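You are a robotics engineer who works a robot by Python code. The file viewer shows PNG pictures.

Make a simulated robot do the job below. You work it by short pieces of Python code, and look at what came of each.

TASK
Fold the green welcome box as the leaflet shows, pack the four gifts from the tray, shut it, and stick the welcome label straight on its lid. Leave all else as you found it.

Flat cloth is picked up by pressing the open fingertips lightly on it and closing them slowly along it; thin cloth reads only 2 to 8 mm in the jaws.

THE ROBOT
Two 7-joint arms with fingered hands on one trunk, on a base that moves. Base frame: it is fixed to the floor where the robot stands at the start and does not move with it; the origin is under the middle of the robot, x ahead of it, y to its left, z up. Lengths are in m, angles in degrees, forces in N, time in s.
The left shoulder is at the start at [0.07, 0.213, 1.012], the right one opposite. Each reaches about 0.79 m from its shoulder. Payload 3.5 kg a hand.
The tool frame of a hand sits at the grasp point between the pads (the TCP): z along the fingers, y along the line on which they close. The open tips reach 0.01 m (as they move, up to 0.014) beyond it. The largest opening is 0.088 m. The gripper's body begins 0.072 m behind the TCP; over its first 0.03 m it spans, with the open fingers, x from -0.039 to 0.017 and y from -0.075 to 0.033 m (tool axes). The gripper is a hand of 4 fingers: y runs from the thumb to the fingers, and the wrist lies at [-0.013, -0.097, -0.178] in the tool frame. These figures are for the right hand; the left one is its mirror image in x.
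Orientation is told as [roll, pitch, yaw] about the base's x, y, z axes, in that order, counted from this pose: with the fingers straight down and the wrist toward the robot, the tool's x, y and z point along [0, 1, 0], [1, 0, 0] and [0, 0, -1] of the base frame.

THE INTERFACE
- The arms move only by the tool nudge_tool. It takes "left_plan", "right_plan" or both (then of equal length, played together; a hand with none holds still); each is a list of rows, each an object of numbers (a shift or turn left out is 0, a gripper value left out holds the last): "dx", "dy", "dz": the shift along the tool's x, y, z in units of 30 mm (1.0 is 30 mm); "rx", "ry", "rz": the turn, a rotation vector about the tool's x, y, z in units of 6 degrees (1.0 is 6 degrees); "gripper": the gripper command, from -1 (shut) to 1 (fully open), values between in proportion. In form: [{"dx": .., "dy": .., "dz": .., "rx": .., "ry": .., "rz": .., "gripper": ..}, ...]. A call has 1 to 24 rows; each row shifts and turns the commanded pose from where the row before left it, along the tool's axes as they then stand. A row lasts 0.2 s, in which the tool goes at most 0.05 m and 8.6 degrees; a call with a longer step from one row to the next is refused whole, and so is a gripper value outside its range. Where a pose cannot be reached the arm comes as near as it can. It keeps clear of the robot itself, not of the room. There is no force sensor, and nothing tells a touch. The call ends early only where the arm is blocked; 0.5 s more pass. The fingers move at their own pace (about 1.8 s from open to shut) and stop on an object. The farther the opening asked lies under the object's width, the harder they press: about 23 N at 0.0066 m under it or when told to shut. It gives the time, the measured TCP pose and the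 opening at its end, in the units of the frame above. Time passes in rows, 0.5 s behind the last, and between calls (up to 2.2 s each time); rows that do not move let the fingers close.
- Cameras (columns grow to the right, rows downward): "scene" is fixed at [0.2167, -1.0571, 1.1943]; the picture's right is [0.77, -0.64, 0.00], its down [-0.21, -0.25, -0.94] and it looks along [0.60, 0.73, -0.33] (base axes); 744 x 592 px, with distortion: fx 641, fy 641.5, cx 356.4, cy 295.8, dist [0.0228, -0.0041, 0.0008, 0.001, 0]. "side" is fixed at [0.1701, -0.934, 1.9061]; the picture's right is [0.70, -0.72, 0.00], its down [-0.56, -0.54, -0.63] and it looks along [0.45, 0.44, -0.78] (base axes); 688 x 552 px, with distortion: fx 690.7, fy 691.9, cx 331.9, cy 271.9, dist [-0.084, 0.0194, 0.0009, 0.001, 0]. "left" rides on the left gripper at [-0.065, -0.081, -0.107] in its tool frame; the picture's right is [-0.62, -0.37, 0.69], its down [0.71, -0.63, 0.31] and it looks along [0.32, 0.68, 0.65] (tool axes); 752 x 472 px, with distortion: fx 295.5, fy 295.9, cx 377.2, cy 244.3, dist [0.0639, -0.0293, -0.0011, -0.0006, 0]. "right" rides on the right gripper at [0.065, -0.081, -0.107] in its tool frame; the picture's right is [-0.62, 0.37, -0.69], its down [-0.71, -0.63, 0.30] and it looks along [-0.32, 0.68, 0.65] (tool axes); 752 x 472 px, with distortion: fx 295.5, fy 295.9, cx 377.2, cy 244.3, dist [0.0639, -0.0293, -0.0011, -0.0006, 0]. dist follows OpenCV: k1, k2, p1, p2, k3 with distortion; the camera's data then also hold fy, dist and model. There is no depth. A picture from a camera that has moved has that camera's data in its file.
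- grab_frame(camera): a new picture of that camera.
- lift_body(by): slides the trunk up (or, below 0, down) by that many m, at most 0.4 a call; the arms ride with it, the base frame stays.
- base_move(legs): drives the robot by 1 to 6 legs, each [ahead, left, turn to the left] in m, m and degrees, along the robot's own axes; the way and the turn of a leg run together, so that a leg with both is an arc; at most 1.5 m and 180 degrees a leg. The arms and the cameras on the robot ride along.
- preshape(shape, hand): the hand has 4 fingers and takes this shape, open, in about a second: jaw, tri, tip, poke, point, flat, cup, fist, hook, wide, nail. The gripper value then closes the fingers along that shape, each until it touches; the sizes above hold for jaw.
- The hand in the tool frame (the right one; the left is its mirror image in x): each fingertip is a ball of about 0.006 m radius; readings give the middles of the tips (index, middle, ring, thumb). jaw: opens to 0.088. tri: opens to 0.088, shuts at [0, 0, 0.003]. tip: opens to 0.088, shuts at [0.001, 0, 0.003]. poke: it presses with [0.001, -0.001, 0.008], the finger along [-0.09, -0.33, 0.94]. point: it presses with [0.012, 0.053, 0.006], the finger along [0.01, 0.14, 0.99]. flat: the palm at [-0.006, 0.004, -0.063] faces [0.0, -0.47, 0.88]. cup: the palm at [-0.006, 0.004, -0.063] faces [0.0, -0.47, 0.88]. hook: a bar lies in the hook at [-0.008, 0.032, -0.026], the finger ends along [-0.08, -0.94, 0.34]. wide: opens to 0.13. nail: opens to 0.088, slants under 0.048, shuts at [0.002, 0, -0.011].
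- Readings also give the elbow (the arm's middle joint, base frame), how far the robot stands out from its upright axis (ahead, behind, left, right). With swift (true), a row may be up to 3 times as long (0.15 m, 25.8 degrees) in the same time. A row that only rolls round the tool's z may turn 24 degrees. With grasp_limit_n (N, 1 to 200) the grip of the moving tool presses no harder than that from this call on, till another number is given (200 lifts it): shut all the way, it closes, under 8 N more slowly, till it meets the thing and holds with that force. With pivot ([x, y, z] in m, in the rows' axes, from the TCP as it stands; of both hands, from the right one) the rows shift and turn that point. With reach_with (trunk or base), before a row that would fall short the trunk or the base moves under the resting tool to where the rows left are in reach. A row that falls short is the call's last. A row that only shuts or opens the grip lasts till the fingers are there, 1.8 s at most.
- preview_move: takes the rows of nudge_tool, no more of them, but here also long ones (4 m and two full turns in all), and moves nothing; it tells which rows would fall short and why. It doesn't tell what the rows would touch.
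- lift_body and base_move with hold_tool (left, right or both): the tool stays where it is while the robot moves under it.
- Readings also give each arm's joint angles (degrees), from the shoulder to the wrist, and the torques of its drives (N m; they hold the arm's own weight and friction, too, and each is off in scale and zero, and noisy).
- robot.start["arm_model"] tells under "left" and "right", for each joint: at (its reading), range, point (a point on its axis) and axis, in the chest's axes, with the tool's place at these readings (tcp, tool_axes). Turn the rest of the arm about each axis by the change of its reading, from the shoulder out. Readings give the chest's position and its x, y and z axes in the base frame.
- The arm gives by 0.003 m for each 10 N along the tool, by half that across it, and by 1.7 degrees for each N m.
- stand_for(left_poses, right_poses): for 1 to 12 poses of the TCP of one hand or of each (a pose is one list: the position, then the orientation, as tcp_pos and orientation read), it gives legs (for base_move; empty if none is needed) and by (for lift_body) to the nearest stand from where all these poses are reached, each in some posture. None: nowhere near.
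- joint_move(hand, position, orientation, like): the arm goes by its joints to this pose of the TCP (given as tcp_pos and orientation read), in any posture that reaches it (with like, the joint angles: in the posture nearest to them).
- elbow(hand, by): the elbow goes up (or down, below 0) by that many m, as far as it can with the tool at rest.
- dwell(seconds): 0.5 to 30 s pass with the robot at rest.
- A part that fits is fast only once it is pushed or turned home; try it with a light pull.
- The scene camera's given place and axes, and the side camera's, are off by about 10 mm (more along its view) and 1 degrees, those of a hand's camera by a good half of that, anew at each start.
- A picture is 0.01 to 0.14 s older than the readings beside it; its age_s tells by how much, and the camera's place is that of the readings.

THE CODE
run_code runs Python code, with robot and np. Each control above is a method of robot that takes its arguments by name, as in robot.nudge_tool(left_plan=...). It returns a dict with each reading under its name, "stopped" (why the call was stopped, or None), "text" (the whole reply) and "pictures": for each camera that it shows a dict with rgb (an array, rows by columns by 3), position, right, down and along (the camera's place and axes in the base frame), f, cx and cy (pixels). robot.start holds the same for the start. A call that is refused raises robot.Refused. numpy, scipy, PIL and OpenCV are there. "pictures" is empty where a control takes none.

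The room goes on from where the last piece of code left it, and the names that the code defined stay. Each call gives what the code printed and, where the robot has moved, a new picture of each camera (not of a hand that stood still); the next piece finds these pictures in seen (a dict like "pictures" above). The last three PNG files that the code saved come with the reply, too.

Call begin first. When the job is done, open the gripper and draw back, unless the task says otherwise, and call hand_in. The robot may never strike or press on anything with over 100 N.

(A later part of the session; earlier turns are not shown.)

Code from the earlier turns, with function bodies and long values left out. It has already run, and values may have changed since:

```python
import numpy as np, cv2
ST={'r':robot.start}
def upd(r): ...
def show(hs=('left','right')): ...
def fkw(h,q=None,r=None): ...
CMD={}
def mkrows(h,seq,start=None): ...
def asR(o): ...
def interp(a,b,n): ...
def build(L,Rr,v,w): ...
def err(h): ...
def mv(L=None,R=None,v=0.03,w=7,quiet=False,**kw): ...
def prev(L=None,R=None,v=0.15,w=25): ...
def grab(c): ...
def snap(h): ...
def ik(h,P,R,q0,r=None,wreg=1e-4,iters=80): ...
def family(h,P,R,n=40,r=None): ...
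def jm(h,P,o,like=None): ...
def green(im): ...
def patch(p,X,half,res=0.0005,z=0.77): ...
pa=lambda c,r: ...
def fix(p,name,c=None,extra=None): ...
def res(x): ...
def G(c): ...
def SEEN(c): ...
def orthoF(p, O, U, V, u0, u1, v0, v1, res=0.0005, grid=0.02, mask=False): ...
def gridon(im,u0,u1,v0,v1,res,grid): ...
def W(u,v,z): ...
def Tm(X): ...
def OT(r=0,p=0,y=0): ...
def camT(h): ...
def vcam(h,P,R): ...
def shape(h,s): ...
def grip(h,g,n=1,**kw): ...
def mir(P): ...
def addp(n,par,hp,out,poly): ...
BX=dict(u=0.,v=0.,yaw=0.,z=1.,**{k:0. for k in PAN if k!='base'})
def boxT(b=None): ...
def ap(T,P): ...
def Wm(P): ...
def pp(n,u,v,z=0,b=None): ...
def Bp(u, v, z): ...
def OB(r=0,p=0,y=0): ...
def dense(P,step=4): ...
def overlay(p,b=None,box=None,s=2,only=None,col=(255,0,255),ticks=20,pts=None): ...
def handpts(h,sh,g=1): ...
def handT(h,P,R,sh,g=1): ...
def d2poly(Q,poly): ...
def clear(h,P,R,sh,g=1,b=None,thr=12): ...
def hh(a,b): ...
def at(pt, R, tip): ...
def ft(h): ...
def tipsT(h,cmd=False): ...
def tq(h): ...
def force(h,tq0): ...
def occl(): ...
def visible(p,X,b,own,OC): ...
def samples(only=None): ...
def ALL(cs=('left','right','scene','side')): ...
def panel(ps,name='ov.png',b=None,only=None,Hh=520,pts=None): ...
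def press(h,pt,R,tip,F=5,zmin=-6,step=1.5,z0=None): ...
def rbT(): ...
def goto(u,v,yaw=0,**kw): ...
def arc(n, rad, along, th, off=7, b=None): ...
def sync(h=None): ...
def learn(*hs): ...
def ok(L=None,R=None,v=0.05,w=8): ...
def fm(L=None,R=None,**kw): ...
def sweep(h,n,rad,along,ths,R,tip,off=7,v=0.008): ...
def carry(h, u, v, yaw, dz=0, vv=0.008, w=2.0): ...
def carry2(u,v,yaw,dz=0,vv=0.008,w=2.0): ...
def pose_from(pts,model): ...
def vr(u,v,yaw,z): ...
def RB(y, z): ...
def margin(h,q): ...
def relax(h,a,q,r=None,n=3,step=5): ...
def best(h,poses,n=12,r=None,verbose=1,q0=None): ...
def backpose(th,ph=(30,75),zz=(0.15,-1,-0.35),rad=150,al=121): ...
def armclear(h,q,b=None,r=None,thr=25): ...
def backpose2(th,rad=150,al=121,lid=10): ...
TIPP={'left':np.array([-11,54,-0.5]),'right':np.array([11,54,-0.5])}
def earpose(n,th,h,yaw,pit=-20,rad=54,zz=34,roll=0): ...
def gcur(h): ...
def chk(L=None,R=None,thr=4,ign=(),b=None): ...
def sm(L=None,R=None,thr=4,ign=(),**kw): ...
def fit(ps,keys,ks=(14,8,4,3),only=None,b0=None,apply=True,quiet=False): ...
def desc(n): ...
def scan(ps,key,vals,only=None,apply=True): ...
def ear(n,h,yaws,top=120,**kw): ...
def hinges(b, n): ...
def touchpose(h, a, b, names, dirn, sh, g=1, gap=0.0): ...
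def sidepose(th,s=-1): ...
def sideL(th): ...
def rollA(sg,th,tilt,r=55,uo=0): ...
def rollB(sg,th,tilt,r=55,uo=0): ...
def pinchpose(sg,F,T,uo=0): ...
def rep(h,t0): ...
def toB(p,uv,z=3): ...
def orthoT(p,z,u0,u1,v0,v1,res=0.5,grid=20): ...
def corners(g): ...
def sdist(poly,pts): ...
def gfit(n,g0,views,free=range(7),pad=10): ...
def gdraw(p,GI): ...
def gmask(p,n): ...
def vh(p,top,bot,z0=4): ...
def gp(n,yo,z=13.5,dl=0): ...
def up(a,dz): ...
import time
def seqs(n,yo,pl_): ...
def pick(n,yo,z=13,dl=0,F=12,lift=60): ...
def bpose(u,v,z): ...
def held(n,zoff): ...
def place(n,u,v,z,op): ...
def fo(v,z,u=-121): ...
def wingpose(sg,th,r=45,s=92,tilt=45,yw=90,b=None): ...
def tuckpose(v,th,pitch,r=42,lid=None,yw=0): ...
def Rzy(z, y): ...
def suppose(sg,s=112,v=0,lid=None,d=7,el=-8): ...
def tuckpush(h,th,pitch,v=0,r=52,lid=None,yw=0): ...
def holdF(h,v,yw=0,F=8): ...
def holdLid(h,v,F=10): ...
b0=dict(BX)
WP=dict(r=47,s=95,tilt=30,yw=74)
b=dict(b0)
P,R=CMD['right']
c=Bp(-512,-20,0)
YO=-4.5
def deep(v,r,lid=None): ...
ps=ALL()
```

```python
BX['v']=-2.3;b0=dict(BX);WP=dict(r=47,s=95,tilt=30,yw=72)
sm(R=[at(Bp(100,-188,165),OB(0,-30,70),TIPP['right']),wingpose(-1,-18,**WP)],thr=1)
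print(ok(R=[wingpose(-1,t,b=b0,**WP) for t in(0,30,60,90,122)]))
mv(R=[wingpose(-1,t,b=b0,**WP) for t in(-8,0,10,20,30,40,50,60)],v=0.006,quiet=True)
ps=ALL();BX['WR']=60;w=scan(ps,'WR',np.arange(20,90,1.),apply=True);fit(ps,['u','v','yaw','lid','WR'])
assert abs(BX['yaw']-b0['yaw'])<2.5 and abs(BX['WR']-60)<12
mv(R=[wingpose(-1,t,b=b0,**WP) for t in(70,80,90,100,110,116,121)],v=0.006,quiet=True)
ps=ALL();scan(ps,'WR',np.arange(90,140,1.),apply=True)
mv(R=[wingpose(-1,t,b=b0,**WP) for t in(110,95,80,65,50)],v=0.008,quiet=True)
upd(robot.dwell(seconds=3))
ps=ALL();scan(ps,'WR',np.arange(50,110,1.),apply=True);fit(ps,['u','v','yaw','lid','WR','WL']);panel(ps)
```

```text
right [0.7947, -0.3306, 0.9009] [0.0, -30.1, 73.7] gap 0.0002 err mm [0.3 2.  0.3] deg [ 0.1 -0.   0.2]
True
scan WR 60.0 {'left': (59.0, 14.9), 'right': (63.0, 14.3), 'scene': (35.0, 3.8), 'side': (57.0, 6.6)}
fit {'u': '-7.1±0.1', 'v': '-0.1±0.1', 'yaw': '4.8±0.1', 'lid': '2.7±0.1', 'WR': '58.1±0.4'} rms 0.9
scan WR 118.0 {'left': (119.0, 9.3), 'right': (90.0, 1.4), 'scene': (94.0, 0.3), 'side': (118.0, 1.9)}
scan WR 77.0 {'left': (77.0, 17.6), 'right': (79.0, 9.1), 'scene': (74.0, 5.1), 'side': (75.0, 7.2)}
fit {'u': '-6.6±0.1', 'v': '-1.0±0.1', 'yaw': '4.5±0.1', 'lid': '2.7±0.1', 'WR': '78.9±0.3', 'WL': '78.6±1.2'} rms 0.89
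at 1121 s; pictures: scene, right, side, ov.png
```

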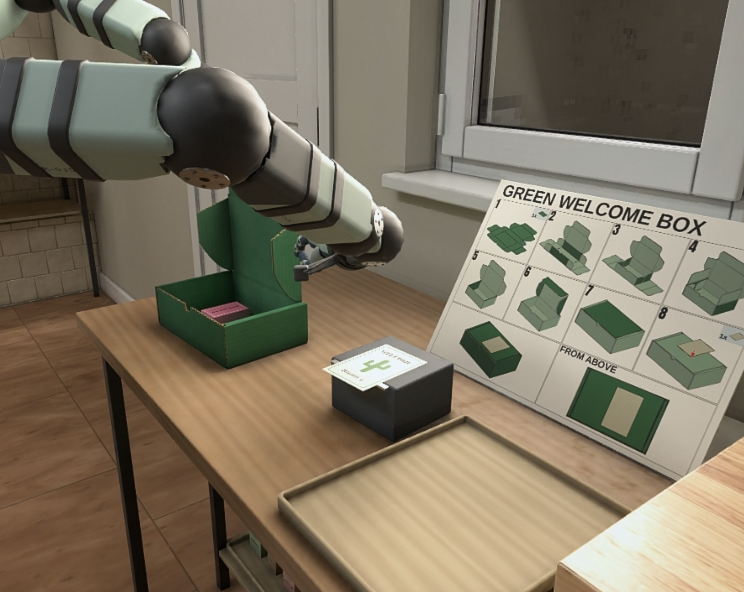

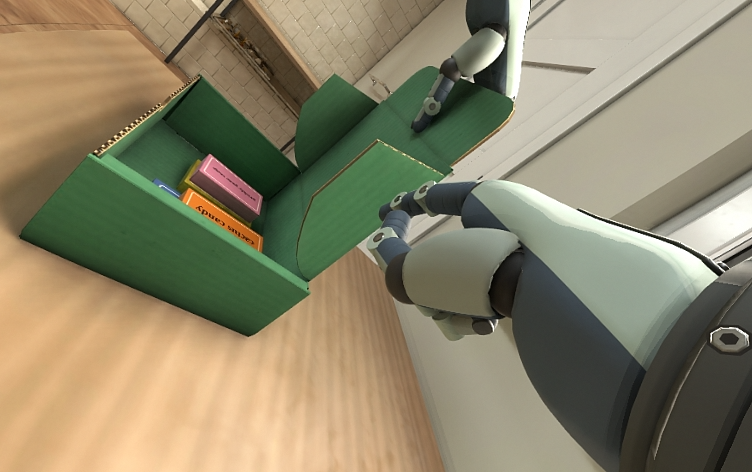

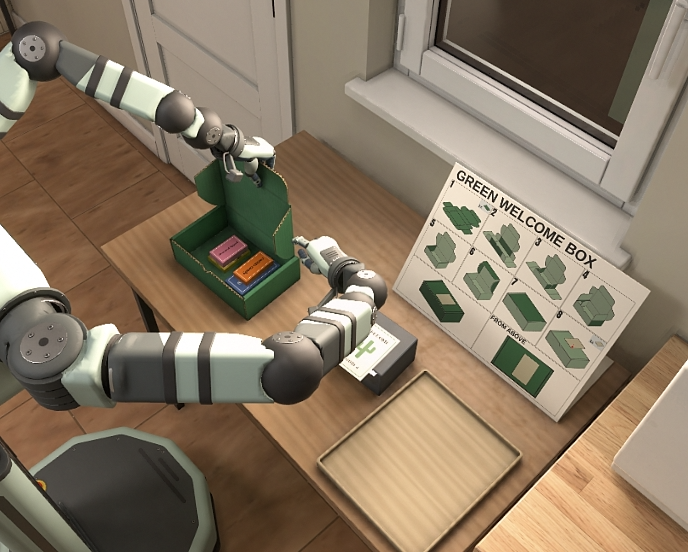

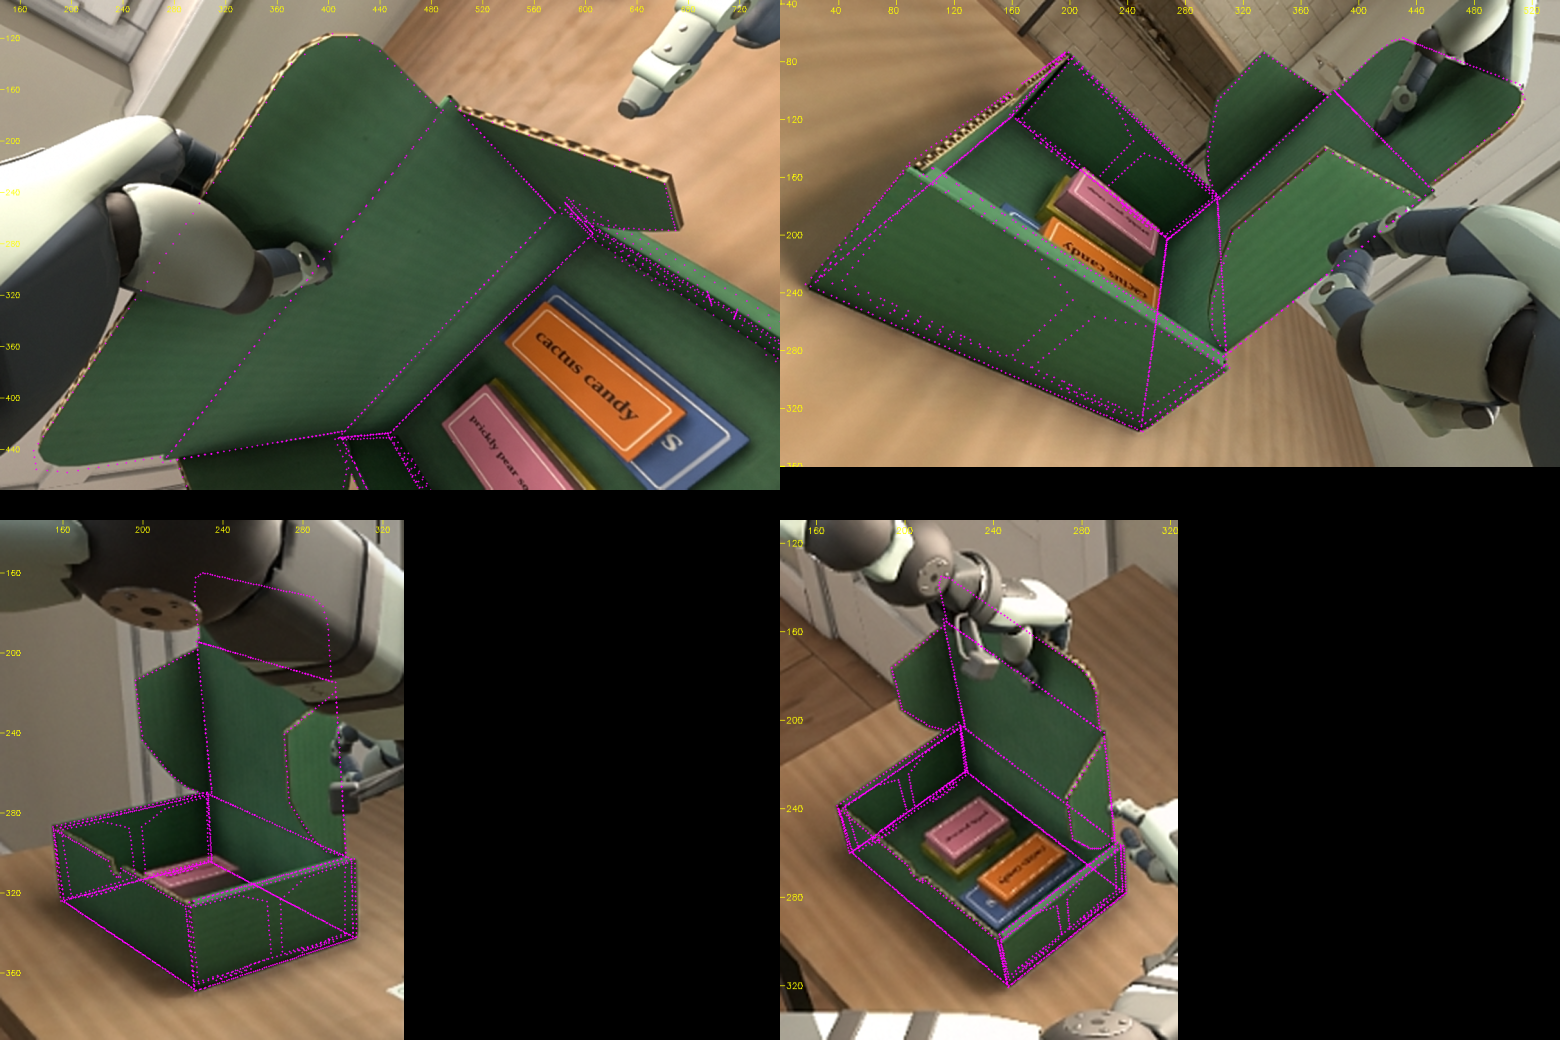

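```python
mv(R=[wingpose(-1,t,b=b0,**WP) for t in(70,90,105,115,121,125,110,90,70,50)],v=0.007,quiet=True)
sm(R=at(Bp(0,-220,200),OB(0,-20,55),TIPP['right']),ign=('WR',),quiet=True)
P,R=CMD['left'];mv(L=(P+[0,0,0.004],R),v=0.002,quiet=True);grip('left',-0.1,n=3)
mv(L=up(CMD['left'],90),v=0.012,quiet=True)
sm(L=[at(Bp(-10,60,315),OB(0,0,-10),[0,0,3]),at(Bp(-60,140,260),OB(0,-15,-20),[0,0,3])],ign=('tuck',),quiet=True)
shape('left','point')
c=Bp(-590,0,0);goto(c[0],c[1],BX['yaw'])
upd(robot.lift_body(by=1.11-ST['r']['chest position'][2]));sync()
ps=ALL();fit(ps,['u','v','yaw','lid','WR','WL','tuck']);panel(ps);show()
S1=[suppose(1,d=130,el=-12),suppose(1,d=60,el=-12),suppose(1,el=-12)]
print(best('left',S1,q0=ST['r']['left_joint angles']),ok(L=S1),chk(L=S1[:2]))
```

```text
base [-597.555   -44.1741    4.4834] None
fit {'u': '-6.9±0.1', 'v': '-1.2±0.1', 'yaw': '5.2±0.1', 'lid': '5.9±0.1', 'WR': '81.0±0.4', 'WL': '81.3±0.5', 'tuck': '-2.3±0.6'} rms 0.92
left [0.5528, 0.0168, 0.9837] [-0.1, -15.0, -17.2] gap 0.0001 point q [147.3, 51.1, 43.4, 142.2, 42.8, 25.4, -27.1] elb [0.2973, 0.2852, 1.2667]
right [0.6132, -0.3896, 0.9044] [0.0, -20.3, 58.2] gap 0.0 point q [121.7, 71.5, 41.8, 105.5, 14.3, -24.7, -101.2] elb [0.2944, -0.6331, 1.1497]
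t 1138.5 stopped None base [0.108, -0.1478, 1.2] chest [0.1123, -0.1503, 1.1097]
  left none
None True {}
at 1138 s; pictures: scene, right, left, side, ov.png
```

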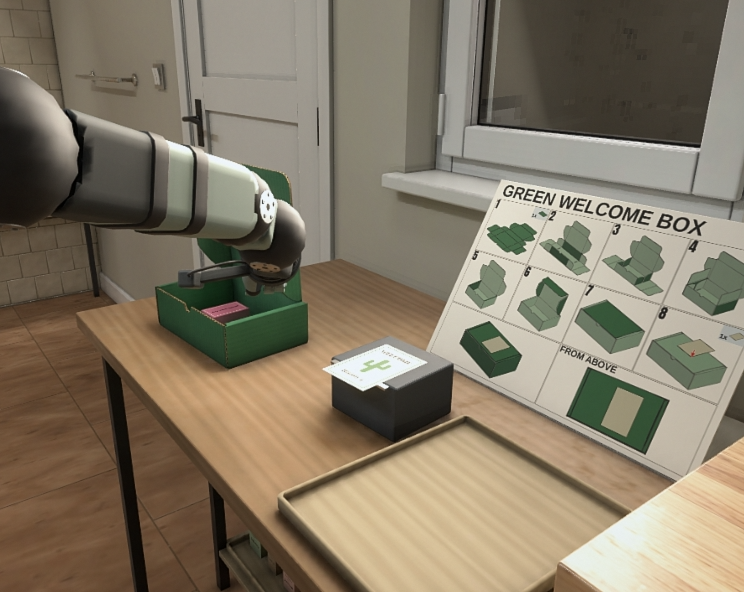

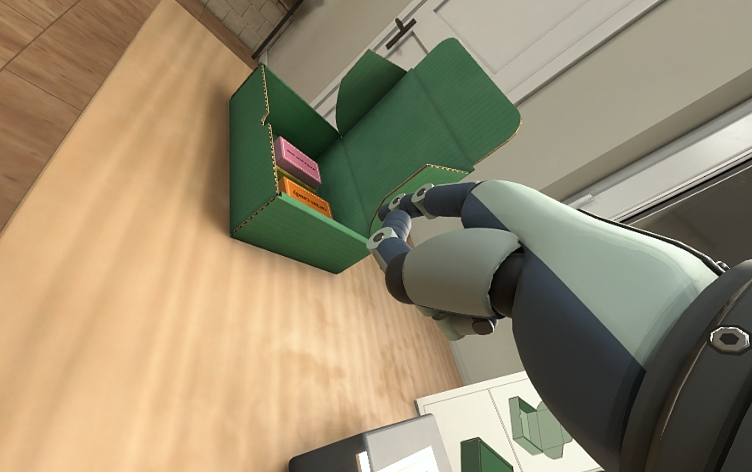

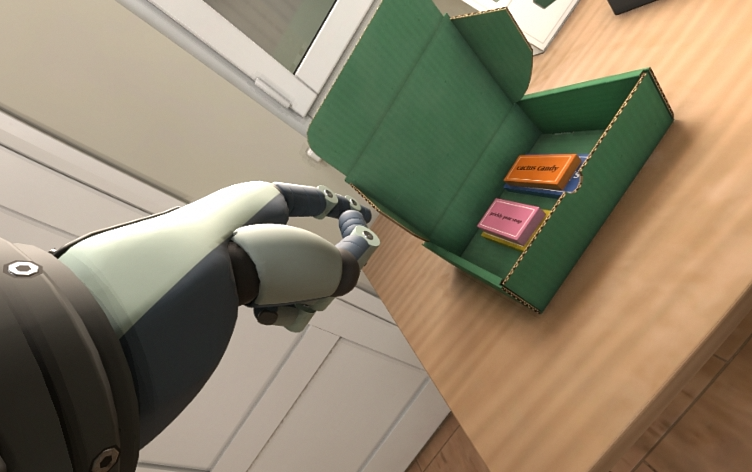

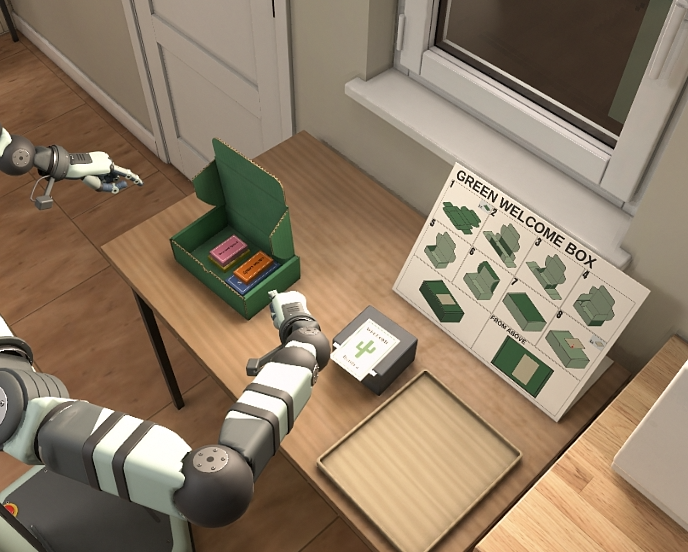

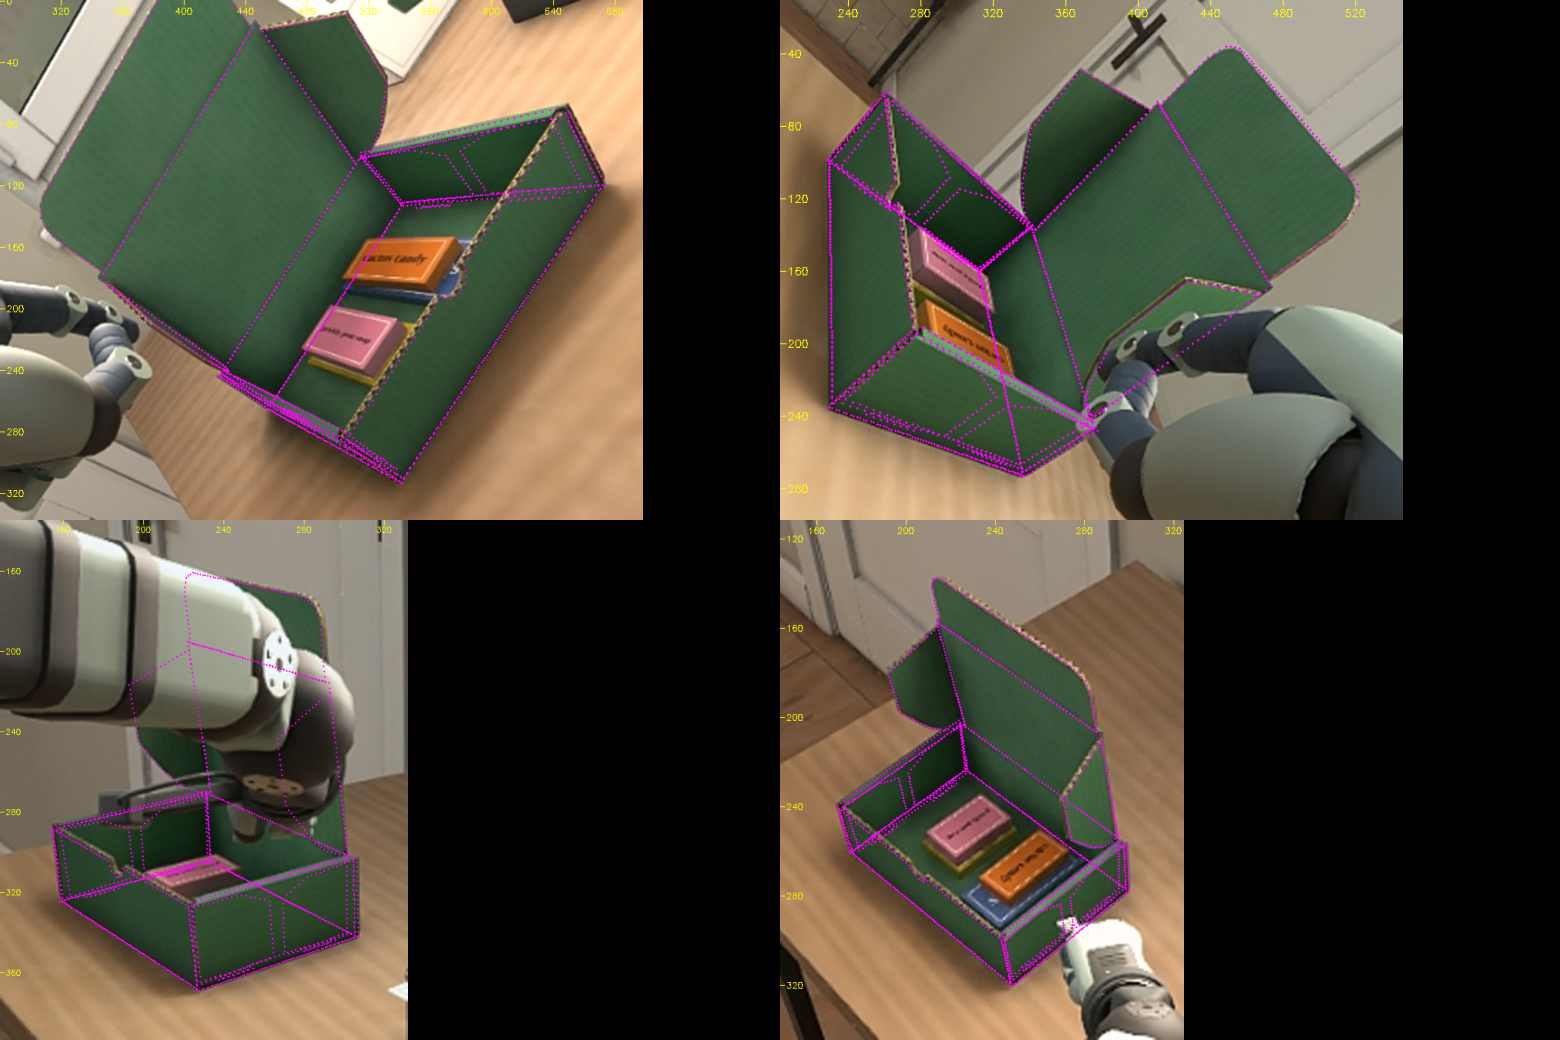

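```python
LID=8
for s_,el in((112,-12),(108,-12),(112,-6),(105,-8),(100,-12)):
    a=suppose(1,s=s_,el=el,lid=LID,v=-5);o=[]
    for th in(90,100,108):
        b=dict(BX);b['lid']=LID+2;b['tuck']=th;c=clear('left',*a,'point',1,b=b,thr=15);o.append({k:v for k,v in c.items() if k!='lid'})
    print(s_,el,o,[hh((*a,'point',1),(*tuckpush('right',t,p,v=-8,r=50,lid=LID,yw=20),'point',1))[0] for t,p in((0,-10),(50,-10),(100,-10))])
for t,p in((-15,-5),(0,-5),(25,-8),(50,-10),(75,-10),(100,-10)):
    b=dict(BX);b['lid']=LID;b['tuck']=max(t,0);print(t,clear('right',*tuckpush('right',t,p,v=-8,r=50,lid=LID,yw=20),'point',1,b=b))
```

```text
112 -12 [{'tuck': (-12.4, 'thumb')}, {'tuck': (-10.6, 'thumb')}, {'tuck': (-9.5, 'thumb')}] [47.1, 23.6, 4.4]
108 -12 [{'tuck': (-10.1, 'thumb')}, {'tuck': (-12.0, 'thumb')}, {'tuck': (-9.6, 'thumb')}] [49.8, 25.8, 7.4]
112 -6 [{'tuck': (-9.0, 'middle')}, {'tuck': (-11.2, 'thumb')}, {'tuck': (-10.1, 'thumb')}] [50.9, 27.5, 7.6]
105 -8 [{'tuck': (-8.4, 'palm')}, {'tuck': (-10.1, 'thumb')}, {'tuck': (-11.1, 'thumb')}] [54.4, 30.6, 12.2]
100 -12 [{'tuck': (-10.0, 'palm')}, {'tuck': (-11.1, 'thumb')}, {'tuck': (-11.5, 'thumb')}] [55.6, 30.9, 13.8]
-15 {'tuck': (2.2, 'thumb')}
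0 {'tuck': (-0.8, 'index')}
25 {'tuck': (-0.2, 'index')}
50 {'tuck': (-0.4, 'index')}
75 {'tuck': (-0.5, 'index')}
100 {'tuck': (-0.5, 'index')}
at 1138 s; pictures: none, as the robot has not moved
```

```python
def suppose(sg,s=112,v=0,lid=None,d=7,el=-8,ro=0,az=0):
    h='left' if sg>0 else 'right';bb=dict(BX)
    if lid is not None: bb['lid']=lid
    e=np.radians(el);r=np.radians(ro);z=np.radians(az)
    return at(pp('lid',143+s,v,d,bb),Rzy([np.cos(e)*np.cos(z),-sg*np.cos(e)*np.sin(z),np.sin(e)],[0,-sg*np.cos(r),np.sin(r)]),TIPP[h])
LID=6;res=[];q0=[116,13,19,90,-37,28,-137]
for s_ in(112,104,96):
  for el in(-12,-4,4,10):
    for ro in(0,15,30,45):
        a=suppose(1,s=s_,el=el,lid=LID,v=-5,ro=ro);b=dict(BX);b['lid']=LID+2;b['tuck']=97
        c=clear('left',*a,'point',1,b=b,thr=30);m=min([v[0] for k,v in c.items() if k!='lid']+[30])
        if m>3:
            q,okk=ik('left',*a,q0)
            if okk: q=relax('left',a,q,None,n=8);res.append((s_,el,ro,m,round(margin('left',q)),np.round(q).tolist()))
for r in res: print(r)
```

```text
at 1138 s; pictures: none, as the robot has not moved
```

```python
for s_,el,ro in((104,4,15),(96,4,30),(96,10,0),(85,-4,0),(85,-4,20),(75,-12,0),(75,-12,20),(70,-12,30)):
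    a=suppose(1,s=s_,el=el,lid=LID,v=-5,ro=ro);b=dict(BX);b['lid']=LID+2;b['tuck']=97
    c=clear('left',*a,'point',1,b=b,thr=15);q,okk=ik('left',*a,q0)
    print(s_,el,ro,c,okk,np.round(q))
```

```text
104 4 15 {'F': (9.9, 'cam'), 'lid': (-4.1, 'index'), 'tuck': (-6.2, 'ring'), 'eFL': (-10.4, 'cam'), 'SL': (-14.4, 'cam'), 'TL': (-14.5, 'cam'), 'IL': (-12.6, 'cam')} True [  93.   12.   17.   80.  -76.   41. -164.]
96 4 30 {'F': (5.8, 'cam'), 'lid': (-3.9, 'index'), 'tuck': (11.4, 'ring'), 'eFL': (3.9, 'cam'), 'SL': (6.9, 'cam'), 'TL': (0.5, 'cam'), 'IL': (0.4, 'cam')} True [  80.   11.   24.   65.  -84.   39. -157.]
96 10 0 {'lid': (-3.9, 'index'), 'tuck': (0.4, 'ring'), 'eFL': (11.7, 'cam'), 'SL': (6.6, 'cam'), 'TL': (6.6, 'cam'), 'IL': (11.1, 'cam')} True [  99.    7.    9.   83.  -75.   46. -172.]
85 -4 0 {'lid': (-3.5, 'index'), 'tuck': (-4.4, 'palm')} True [ 107.   12.   16.   91.  -54.   39. -155.]
85 -4 20 {'F': (-2.4, 'cam'), 'lid': (-3.5, 'index'), 'tuck': (6.1, 'palm'), 'eFL': (-14.8, 'cam'), 'SL': (-11.8, 'cam'), 'TL': (-16.8, 'cam'), 'IL': (-18.3, 'cam')} True [  92.   13.   20.   80.  -71.   40. -154.]
75 -12 0 {'lid': (-3.1, 'index'), 'tuck': (-7.3, 'palm')} True [ 110.   13.   18.   92.  -43.   35. -144.]
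75 -12 20 {'F': (-12.2, 'cam'), 'lid': (-3.1, 'index'), 'tuck': (6.2, 'palm'), 'eFL': (-13.9, 'cam'), 'SL': (-12.3, 'cam'), 'TL': (-18.6, 'cam'), 'IL': (-18.6, 'cam')} True [  97.   15.   21.   86.  -60.   39. -145.]
70 -12 30 {'F': (-16.3, 'cam'), 'lid': (-2.9, 'index'), 'eFL': (2.9, 'cam'), 'SL': (5.9, 'cam'), 'TL': (-0.3, 'cam'), 'IL': (-0.6, 'cam')} True [  89.   14.   24.   80.  -68.   41. -144.]
at 1138 s; pictures: none, as the robot has not moved
```

```python
def suppose(sg,s=112,v=0,lid=None,d=7,el=-8,ro=0,az=0):
    h='left' if sg>0 else 'right';bb=dict(BX)
    if lid is not None: bb['lid']=lid
    e=np.radians(el);r=np.radians(ro);z=np.radians(az)
    return at(pp('lid',143+s,v,d,bb),Rzy([np.cos(e)*np.cos(z),-sg*np.cos(e)*np.sin(z),np.sin(e)],[0,sg*np.cos(r),np.sin(r)]),TIPP[h])
t_=time.time()
for sg,h in((1,'left'),(-1,'right')):
  for s_,el,ro,az in((104,-4,0,25),(100,-8,15,25),(96,-12,15,30),(104,-4,30,20),(90,-15,0,25)):
    a=suppose(sg,s=s_,el=el,lid=LID,v=0,ro=ro,az=az);b=dict(BX);b['lid']=LID+2;b['tuck']=97
    c=clear(h,*a,'point',1,b=b,thr=15);fam=family(h,*a,n=8)
    print(h,s_,el,ro,az,c,[(round(margin(h,x[1])),np.round(x[1]).astype(int).tolist()) for x in fam[:2]])
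```

```text
left 104 -4 0 25 {'lid': (-4.1, 'index'), 'tuck': (10.9, 'thumb')} [(3, [81, 2, 66, 81, -6, 93, 19]), (6, [42, -12, 110, 66, -78, 39, -86])]
left 100 -8 15 25 {'lid': (-3.9, 'index')} [(3, [83, 0, 60, 79, 8, 94, 24]), (8, [31, -15, 125, 68, -68, 17, -105])]
left 96 -12 15 30 {'lid': (-3.8, 'index')} [(0, [85, 5, 60, 86, 3, 89, 18]), (14, [31, -9, 122, 77, -65, 28, -106])]
left 104 -4 30 20 {'F': (1.2, 'flange'), 'lid': (-4.1, 'index')} [(7, [82, -8, 47, 68, 10, 99, 24]), (6, [34, -17, 122, 49, -71, 2, -103])]
left 90 -15 0 25 {'lid': (-3.6, 'index'), 'tuck': (10.9, 'thumb')} [(1, [72, 5, 79, 82, -23, 91, -12]), (4, [65, -4, 78, 70, -74, 85, -61])]
right 104 -4 0 25 {'lid': (-4.1, 'index'), 'tuck': (10.9, 'thumb')} [(2, [82, 2, 65, 82, -6, 92, 20]), (7, [32, -16, 126, 71, -68, 24, -96])]
right 100 -8 15 25 {'lid': (-3.9, 'index')} [(2, [84, 0, 58, 80, 9, 93, 26]), (10, [31, -13, 124, 70, -66, 18, -104])]
right 96 -12 15 30 {'lid': (-3.8, 'index')} [(2, [86, 4, 59, 87, 4, 88, 20]), (16, [31, -7, 122, 78, -63, 28, -105])]
right 104 -4 30 20 {'F': (1.2, 'flange'), 'lid': (-4.1, 'index')} [(6, [83, -9, 46, 69, 13, 98, 27]), (8, [34, -15, 118, 51, -71, 5, -101])]
right 90 -15 0 25 {'lid': (-3.6, 'index'), 'tuck': (10.9, 'thumb')} [(0, [72, 5, 79, 83, -25, 90, -14]), (3, [67, -1, 77, 75, -65, 86, -51])]
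at 1138 s; pictures: none, as the robot has not moved
```

```python
from scipy.optimize import brentq
def bb_(lid,th): b=dict(BX);b['lid']=lid;b['tuck']=th;return b
def edgegap(lid,th,side=-1):
    b=bb_(lid,th);T=boxT(b);E=ap(T['F'],[-143,40,side]);q=ap(np.linalg.inv(T['tuck']),E);return q[2]-1,q[0]-288.5
for th in(5,15,30,45,60,70,80,88,94,97):
    ls=np.arange(55,93,0.1);g=np.array([edgegap(l,th) for l in ls]);i=np.where((g[:,0]>0)|(g[:,1]>63))[0].max()
    b=bb_(ls[i],th);print(th,round(ls[i],1),'c',round(g[i,1],1),'finger',np.round(ap(np.linalg.inv(boxT(b)['base']),pp('tuck',288.5+52,0,-7,b)),1))
def tp(lid,th,r=52,v=0,pitch=-20,yw=20,h='right',off=7): return at(pp('tuck',288.5+r,v,-off,bb_(lid,th)),OB(0,pitch,yw),TIPP[h])
def stop(v=98,z=45,tilt=25,yw=65,g=0): return at(Bp(82.5+g,v,z),OB(0,-tilt,-yw),TIPP['left'])
for a in(stop(),stop(yw=75),stop(yw=55,tilt=15,v=104),stop(yw=45,tilt=10,v=106,z=55)): print(clear('left',*a,'point',1,b=bb_(58,90)))
for D,dv,zc in((540,0,1.12),(540,40,1.15),(560,40,1.10),(520,60,1.18)):
    c=Bp(-D,dv,0);r_=vr(c[0],c[1],BX['yaw'],zc);print(D,dv,zc)
    best('left',[stop(g=15),stop()],r=r_,n=6)
    best('right',[tp(l,t,v=45,pitch=p,yw=y) for l,t,p,y in((6,0,-5,20),(45,8,-10,30),(88,15,-15,45),(84,65,-20,45),(62,104,-20,45))],r=r_,n=8)
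```

```text
5 89.9 c 7.6 finger [-122.8    0.    73. ]
15 89.3 c 8.0 finger [-122.5    0.    65.9]
30 88.4 c 9.2 finger [-119.5   -0.    55.7]
45 87.2 c 11.4 finger [-113.6    0.    47.5]
60 85.3 c 15.5 finger [-105.5    0.    43.2]
70 83.0 c 20.9 finger [-99.4   0.   44.6]
80 78.9 c 31.1 finger [-93.1  -0.   52. ]
88 73.2 c 45.6 finger [-87.6   0.   65. ]
94 66.9 c 61.5 finger [-82.3  -0.   80.1]
97 66.3 c 63.0 finger [-79.7   0.   80.5]
{'B': (-5.5, 'index'), 'lid': (-0.9, 'index'), 'eBL': (-4.9, 'index'), 'SL': (-5.9, 'index'), 'TL': (-2.9, 'index'), 'IL': (-0.8, 'index'), 'WL': (1.3, 'index')}
{'B': (-2.7, 'index'), 'lid': (0.8, 'index'), 'eBL': (-2.3, 'index'), 'SL': (-3.6, 'index'), 'TL': (0.1, 'index'), 'IL': (1.6, 'index'), 'WL': (3.2, 'index')}
{'B': (-4.7, 'index'), 'lid': (0.3, 'index'), 'eBL': (-4.6, 'index'), 'SL': (-6.1, 'index'), 'TL': (-2.5, 'index'), 'IL': (-0.1, 'index'), 'WL': (2.0, 'index')}
{'B': (-2.4, 'index'), 'lid': (-0.7, 'index'), 'eBL': (-1.1, 'index'), 'SL': (-1.3, 'index'), 'TL': (0.5, 'index'), 'IL': (1.0, 'index'), 'WL': (1.2, 'index')}
540 0 1.12
  left 43 [  68.   35.   95.   53.   28.  -36. -128.] [  67.   39.   94.   61.   25.  -33. -125.] 262
  right 12 [150. -10.  26.  99.   8.  -8.   1.] [119.  -1.  11. 124. -38.  45. -61.] 416
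540 40 1.15
  left 45 [  65.   29.   93.   50.   23.  -34. -127.] [  65.   33.   92.   58.   20.  -30. -124.] 275
  right 11 [115.  23.  78.  99.  61.  13. -33.] [  32.   47.  123.  123.   26.   37. -115.] 185
560 40 1.1
  left 45 [  71.   29.   95.   49.   29.  -34. -125.] [  70.   33.   93.   58.   26.  -31. -122.] 251
  right 11 [152. -10.  15.  97.  -3. -12.   0.] [123.  -2.  -1. 124. -49.  38. -61.] 423
520 60 1.18
  left 48 [  62.   29.   89.   54.   15.  -30. -123.] [  62.   33.   87.   61.   12.  -27. -121.] 291
  right 5 [148.  -7.  17. 111.   1.   6.  -3.] [103.   7.  -0. 122. -60.  42. -86.] 386
at 1138 s; pictures: none, as the robot has not moved
```

```python
sm(R=at(Bp(-110,-130,300),OB(0,-10,30),TIPP['right']),L=at(Bp(-60,230,200),OB(0,-20,-50),TIPP['left']))
c=Bp(-540,10,0);goto(c[0],c[1],BX['yaw'])
upd(robot.lift_body(by=1.12-ST['r']['chest position'][2]));sync()
V0=50;RR=42
sm(R=[at(Bp(20,V0,320),OB(0,-5,20),TIPP['right']),tp(-1,0,85,V0,-5,20),tp(1,0,RR,V0,-5,20)],L=at(Bp(20,230,130),OB(0,-25,-70),TIPP['left']),thr=2)
show()
ps=ALL();BX['tuck']=0;fit(ps,['u','v','yaw','lid','WR','WL','tuck']);panel(ps)
PA=[tp(l,t,RR,V0,p,y) for l,t,p,y in((6,0,-5,20),(12,3,-5,21),(20,5,-6,23),(30,7,-8,26),(40,8,-10,29),(50,8,-11,32),(60,8,-12,35),(70,8,-13,38),(80,8,-14,41),(88,10,-15,44))]
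print(ok(R=PA))
```

```text
left [0.6069, 0.1328, 0.9445] [-0.3, -19.9, -47.9] gap 0.0001 err mm [ 0.1 -1.3  0.6] deg [-0.1  0.3  0.1]
right [0.5569, -0.3087, 1.0518] [-0.4, -9.9, 31.8] gap 0.0 err mm [ 1.7  1.  -1.1] deg [-0.4 -0.1 -0.2]
base [-544.1118  -39.9061    4.9834] None
Traceback (most recent call last):
  File "code145", line 5, in <module>
    sm(R=[at(Bp(20,V0,320),OB(0,-5,20),TIPP['right']),tp(-1,0,85,V0,-5,20),tp(1,0,RR,V0,-5,20)],L=at(Bp(20,230,130),OB(0,-25,-70),TIPP['left']),thr=2)
    ~~^^^^^^^^^^^^^^^^^^^^^^^^^^^^^^^^^^^^^^^^^^^^^^^^^^^^^^^^^^^^^^^^^^^^^^^^^^^^^^^^^^^^^^^^^^^^^^^^^^^^^^^^^^^^^^^^^^^^^^^^^^^^^^^^^^^^^^^^^^^^^^^^
  File "code51", line 17, in sm
    if bad: raise RuntimeError(f'would touch; nothing moved {bad}')
            ^^^^^^^^^^^^^^^^^^^^^^^^^^^^^^^^^^^^^^^^^^^^^^^^^^^^^^^
RuntimeError: would touch; nothing moved {('right', 'tuck'): (-0.8, 'thumb', 26, 27)}
at 1143 s; pictures: scene, right, left, side
```

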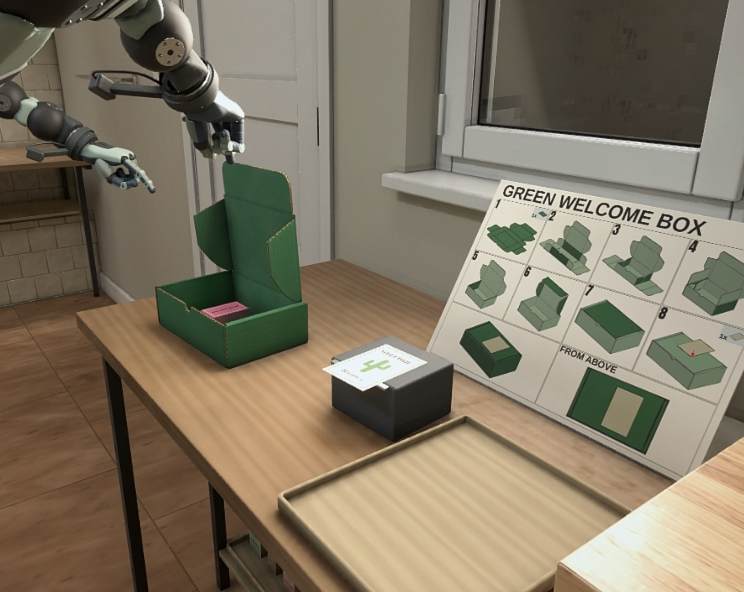

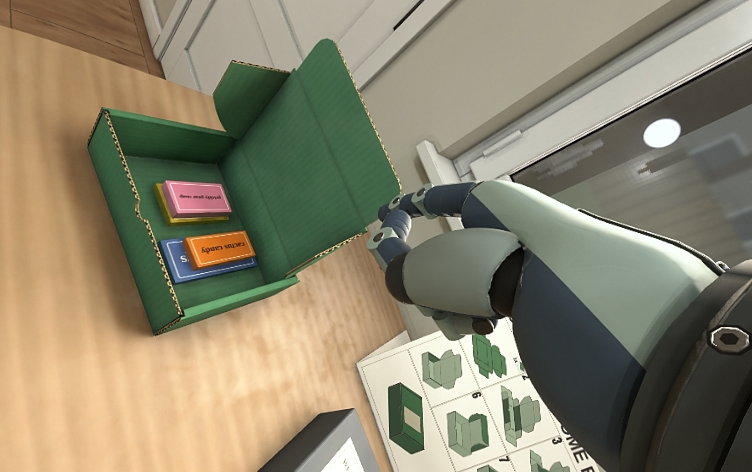

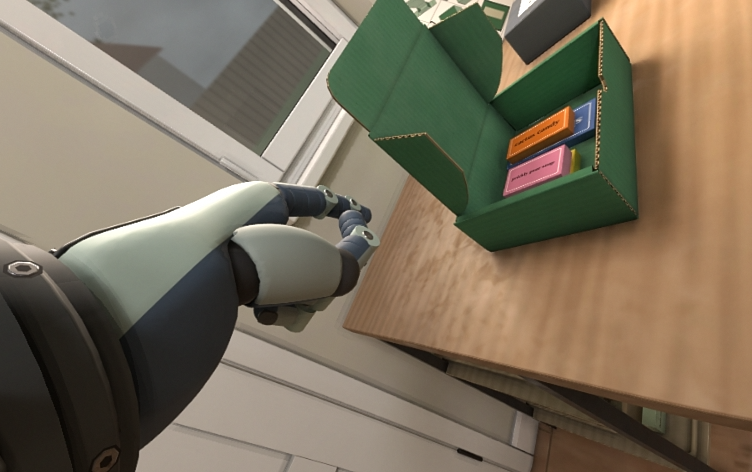

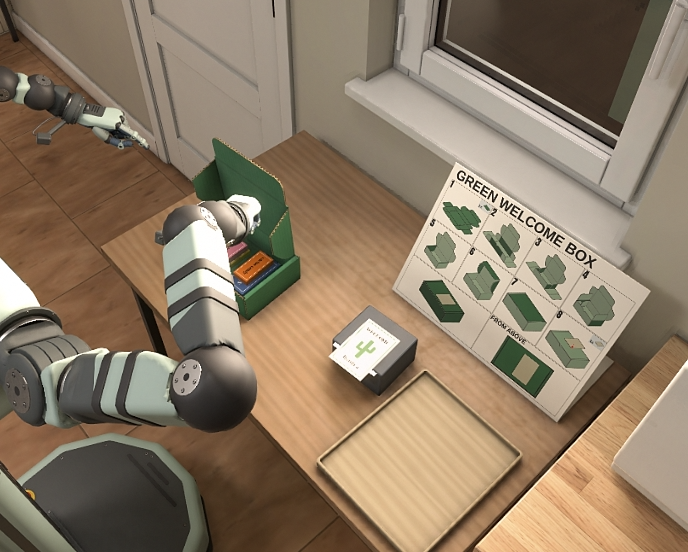

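```python
ps=ALL();BX['tuck']=0;fit(ps,['u','v','yaw','lid','WR','WL','tuck']);l0=BX['lid']
sm(R=[at(Bp(20,V0,320),OB(0,2,20),TIPP['right']),tp(l0-3,0,85,V0,4,20),tp(l0-2.5,0,44,V0,4,20)],L=at(Bp(20,230,130),OB(0,-25,-70),TIPP['left']),thr=1)
show()
ps=ALL();fit(ps,['u','v','yaw','lid','WR','WL','tuck']);panel(ps)
PA=[tp(l,t,r,V0,p,y) for l,t,r,p,y in((6,0,44,4,20),(12,3,44,2,21),(20,5,43,-2,23),(30,7,42,-6,26),(40,8,42,-10,29),(50,8,42,-11,32),(60,8,42,-12,35),(70,8,42,-13,38),(80,8,42,-14,41),(88,10,42,-15,44))]
print(ok(R=PA))
```

```text
fit {'u': '-6.7±0.1', 'v': '-1.3±0.1', 'yaw': '4.9±0.1', 'lid': '5.8±0.1', 'WR': '79.2±0.6', 'WL': '79.4±0.7', 'tuck': '-2.5±0.6'} rms 1.01
left [0.7061, 0.1413, 0.8708] [0.0, -25.1, -68.4] gap 0.0001 err mm [0.2 0.3 1.3] deg [-0.1 -0.  -0. ]
right [0.7255, -0.1216, 1.0261] [-0.1, 3.9, 21.6] gap 0.0 err mm [-0.  -4.8  0.9] deg [-0.1 -0.1 -0. ]
left [0.7061, 0.1413, 0.8708] [0.0, -25.1, -68.4] gap 0.0001 point q [102.4, 56.5, 41.5, 74.4, -10.7, -51.0, -99.2] elb [0.398, 0.3051, 1.1372]
right [0.7255, -0.1216, 1.0261] [-0.1, 3.9, 21.6] gap 0.0 point q [131.1, 5.4, 57.2, 83.3, 48.2, -14.7, -25.6] elb [0.4719, -0.3567, 1.3022]
t 1146.5 stopped None base [0.1614, -0.1466, 1.7] chest [0.1645, -0.1477, 1.1205]
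fit {'u': '-5.1±0.1', 'v': '0.7±0.1', 'yaw': '5.1±0.1', 'lid': '6.4±0.1', 'WR': '85.0±0.9', 'WL': '80.4±0.5', 'tuck': '-2.2±0.7'} rms 0.98
True
at 1147 s; pictures: scene, right, left, side, ov.png
```

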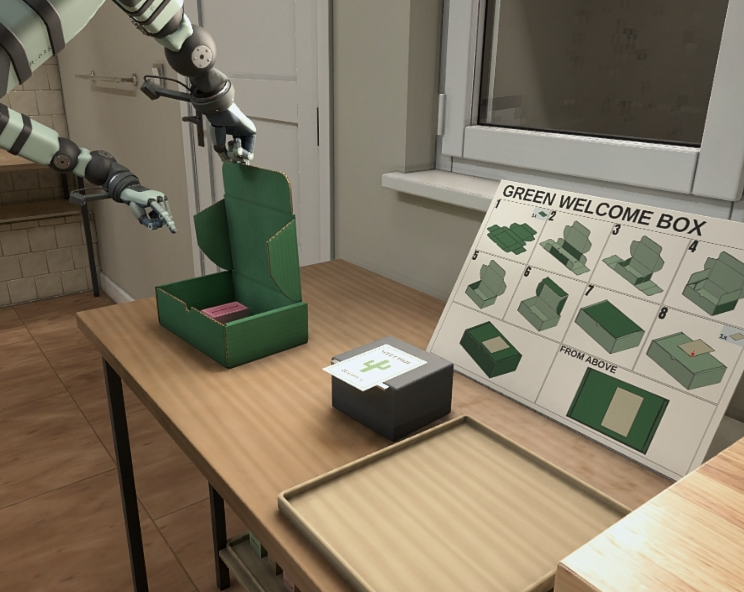

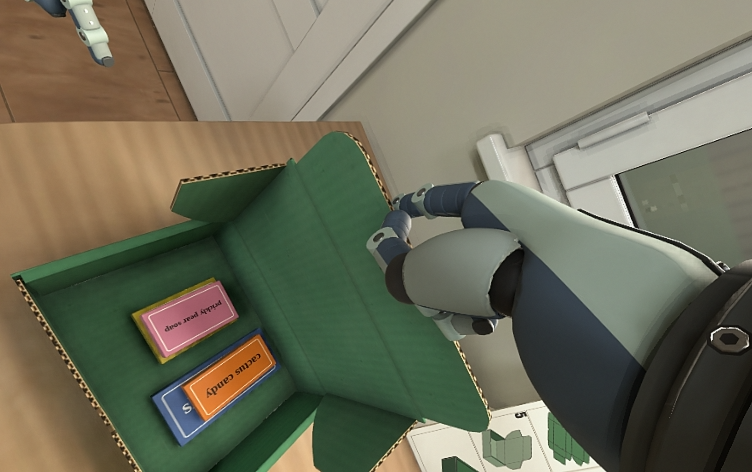

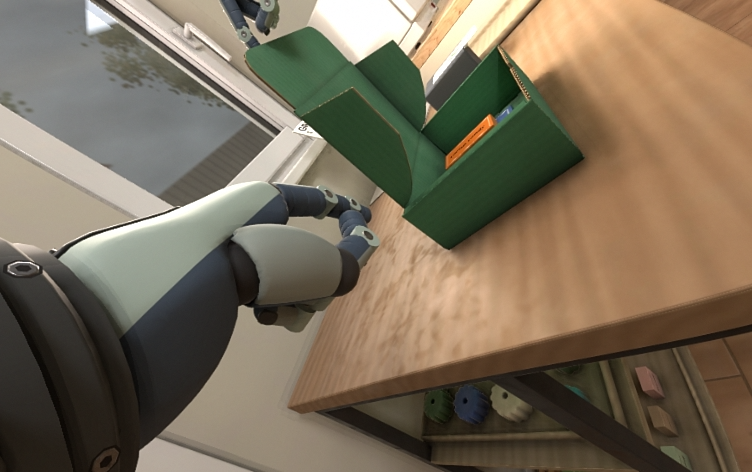

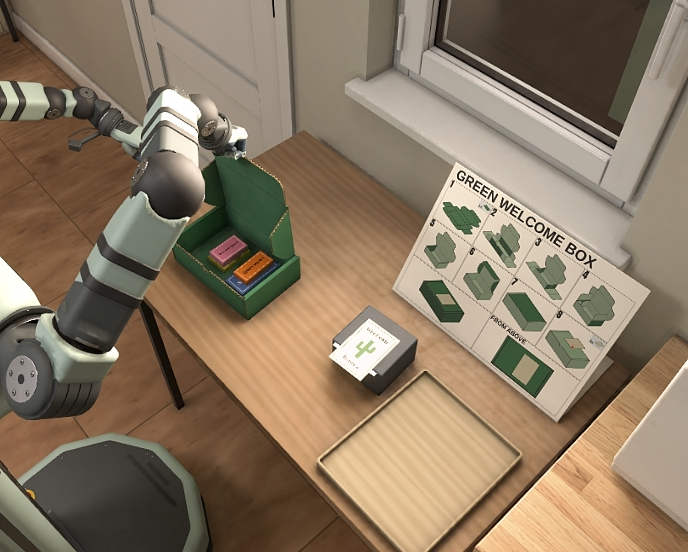

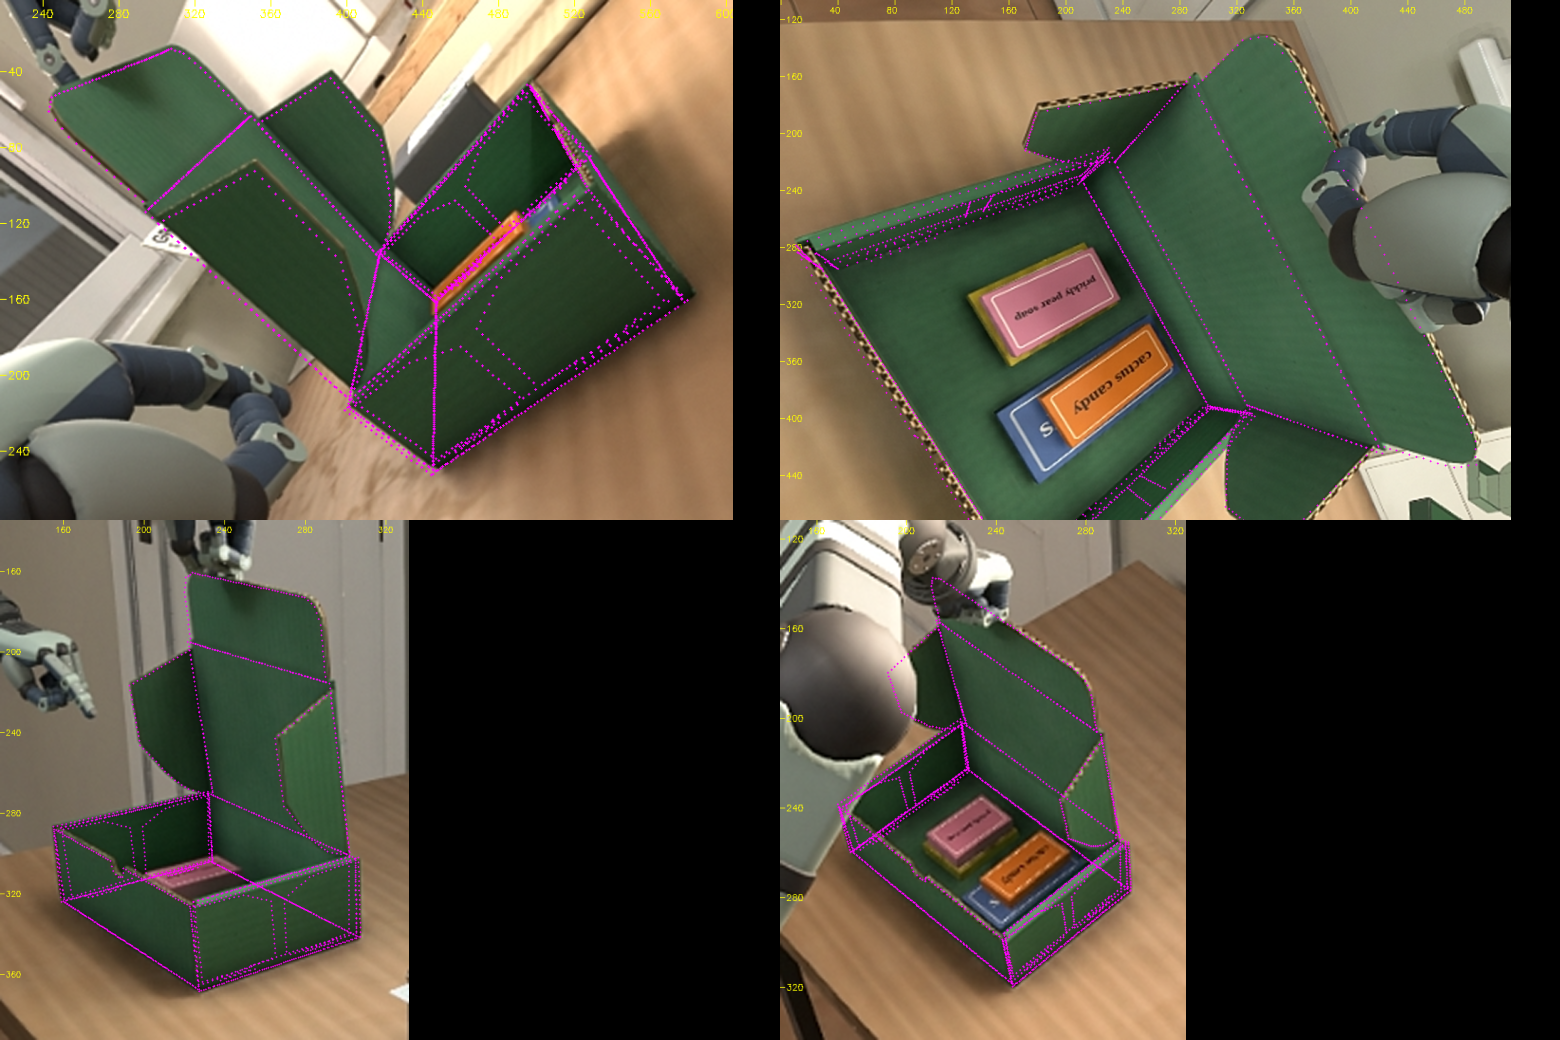

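```python
BX.update(u=-6.7,v=-1,WR=80);b0=dict(BX)
t0R=tq('right')
mv(R=PA[:4],v=0.008,quiet=True);print(force('right',t0R))
ps=ALL();BX['lid']=30;BX['tuck']=6;fit(ps,['u','v','yaw','lid','WR','WL','tuck']);panel(ps,'a.png')
if abs(BX['lid']-30)<4 and abs(BX['tuck'])<14 and abs(BX['u']-b0['u'])<5:
    mv(R=PA[4:6],v=0.008,quiet=True);print(force('right',t0R))
    ps=ALL();BX['lid']=50;BX['WL']=BX['WR']=86;fit(ps,['u','v','yaw','lid','WR','WL','tuck']);panel(ps)
```

```text
[ 1.3726 -0.4665  2.6972]
fit {'u': '-19.4±0.2', 'v': '1.5±0.2', 'yaw': '7.9±0.1', 'lid': '22.4±0.2', 'WR': '81.6±0.8', 'WL': '80.6±0.8', 'tuck': '3.8±0.6'} rms 0.96
at 1150 s; pictures: scene, right, side, a.png
```

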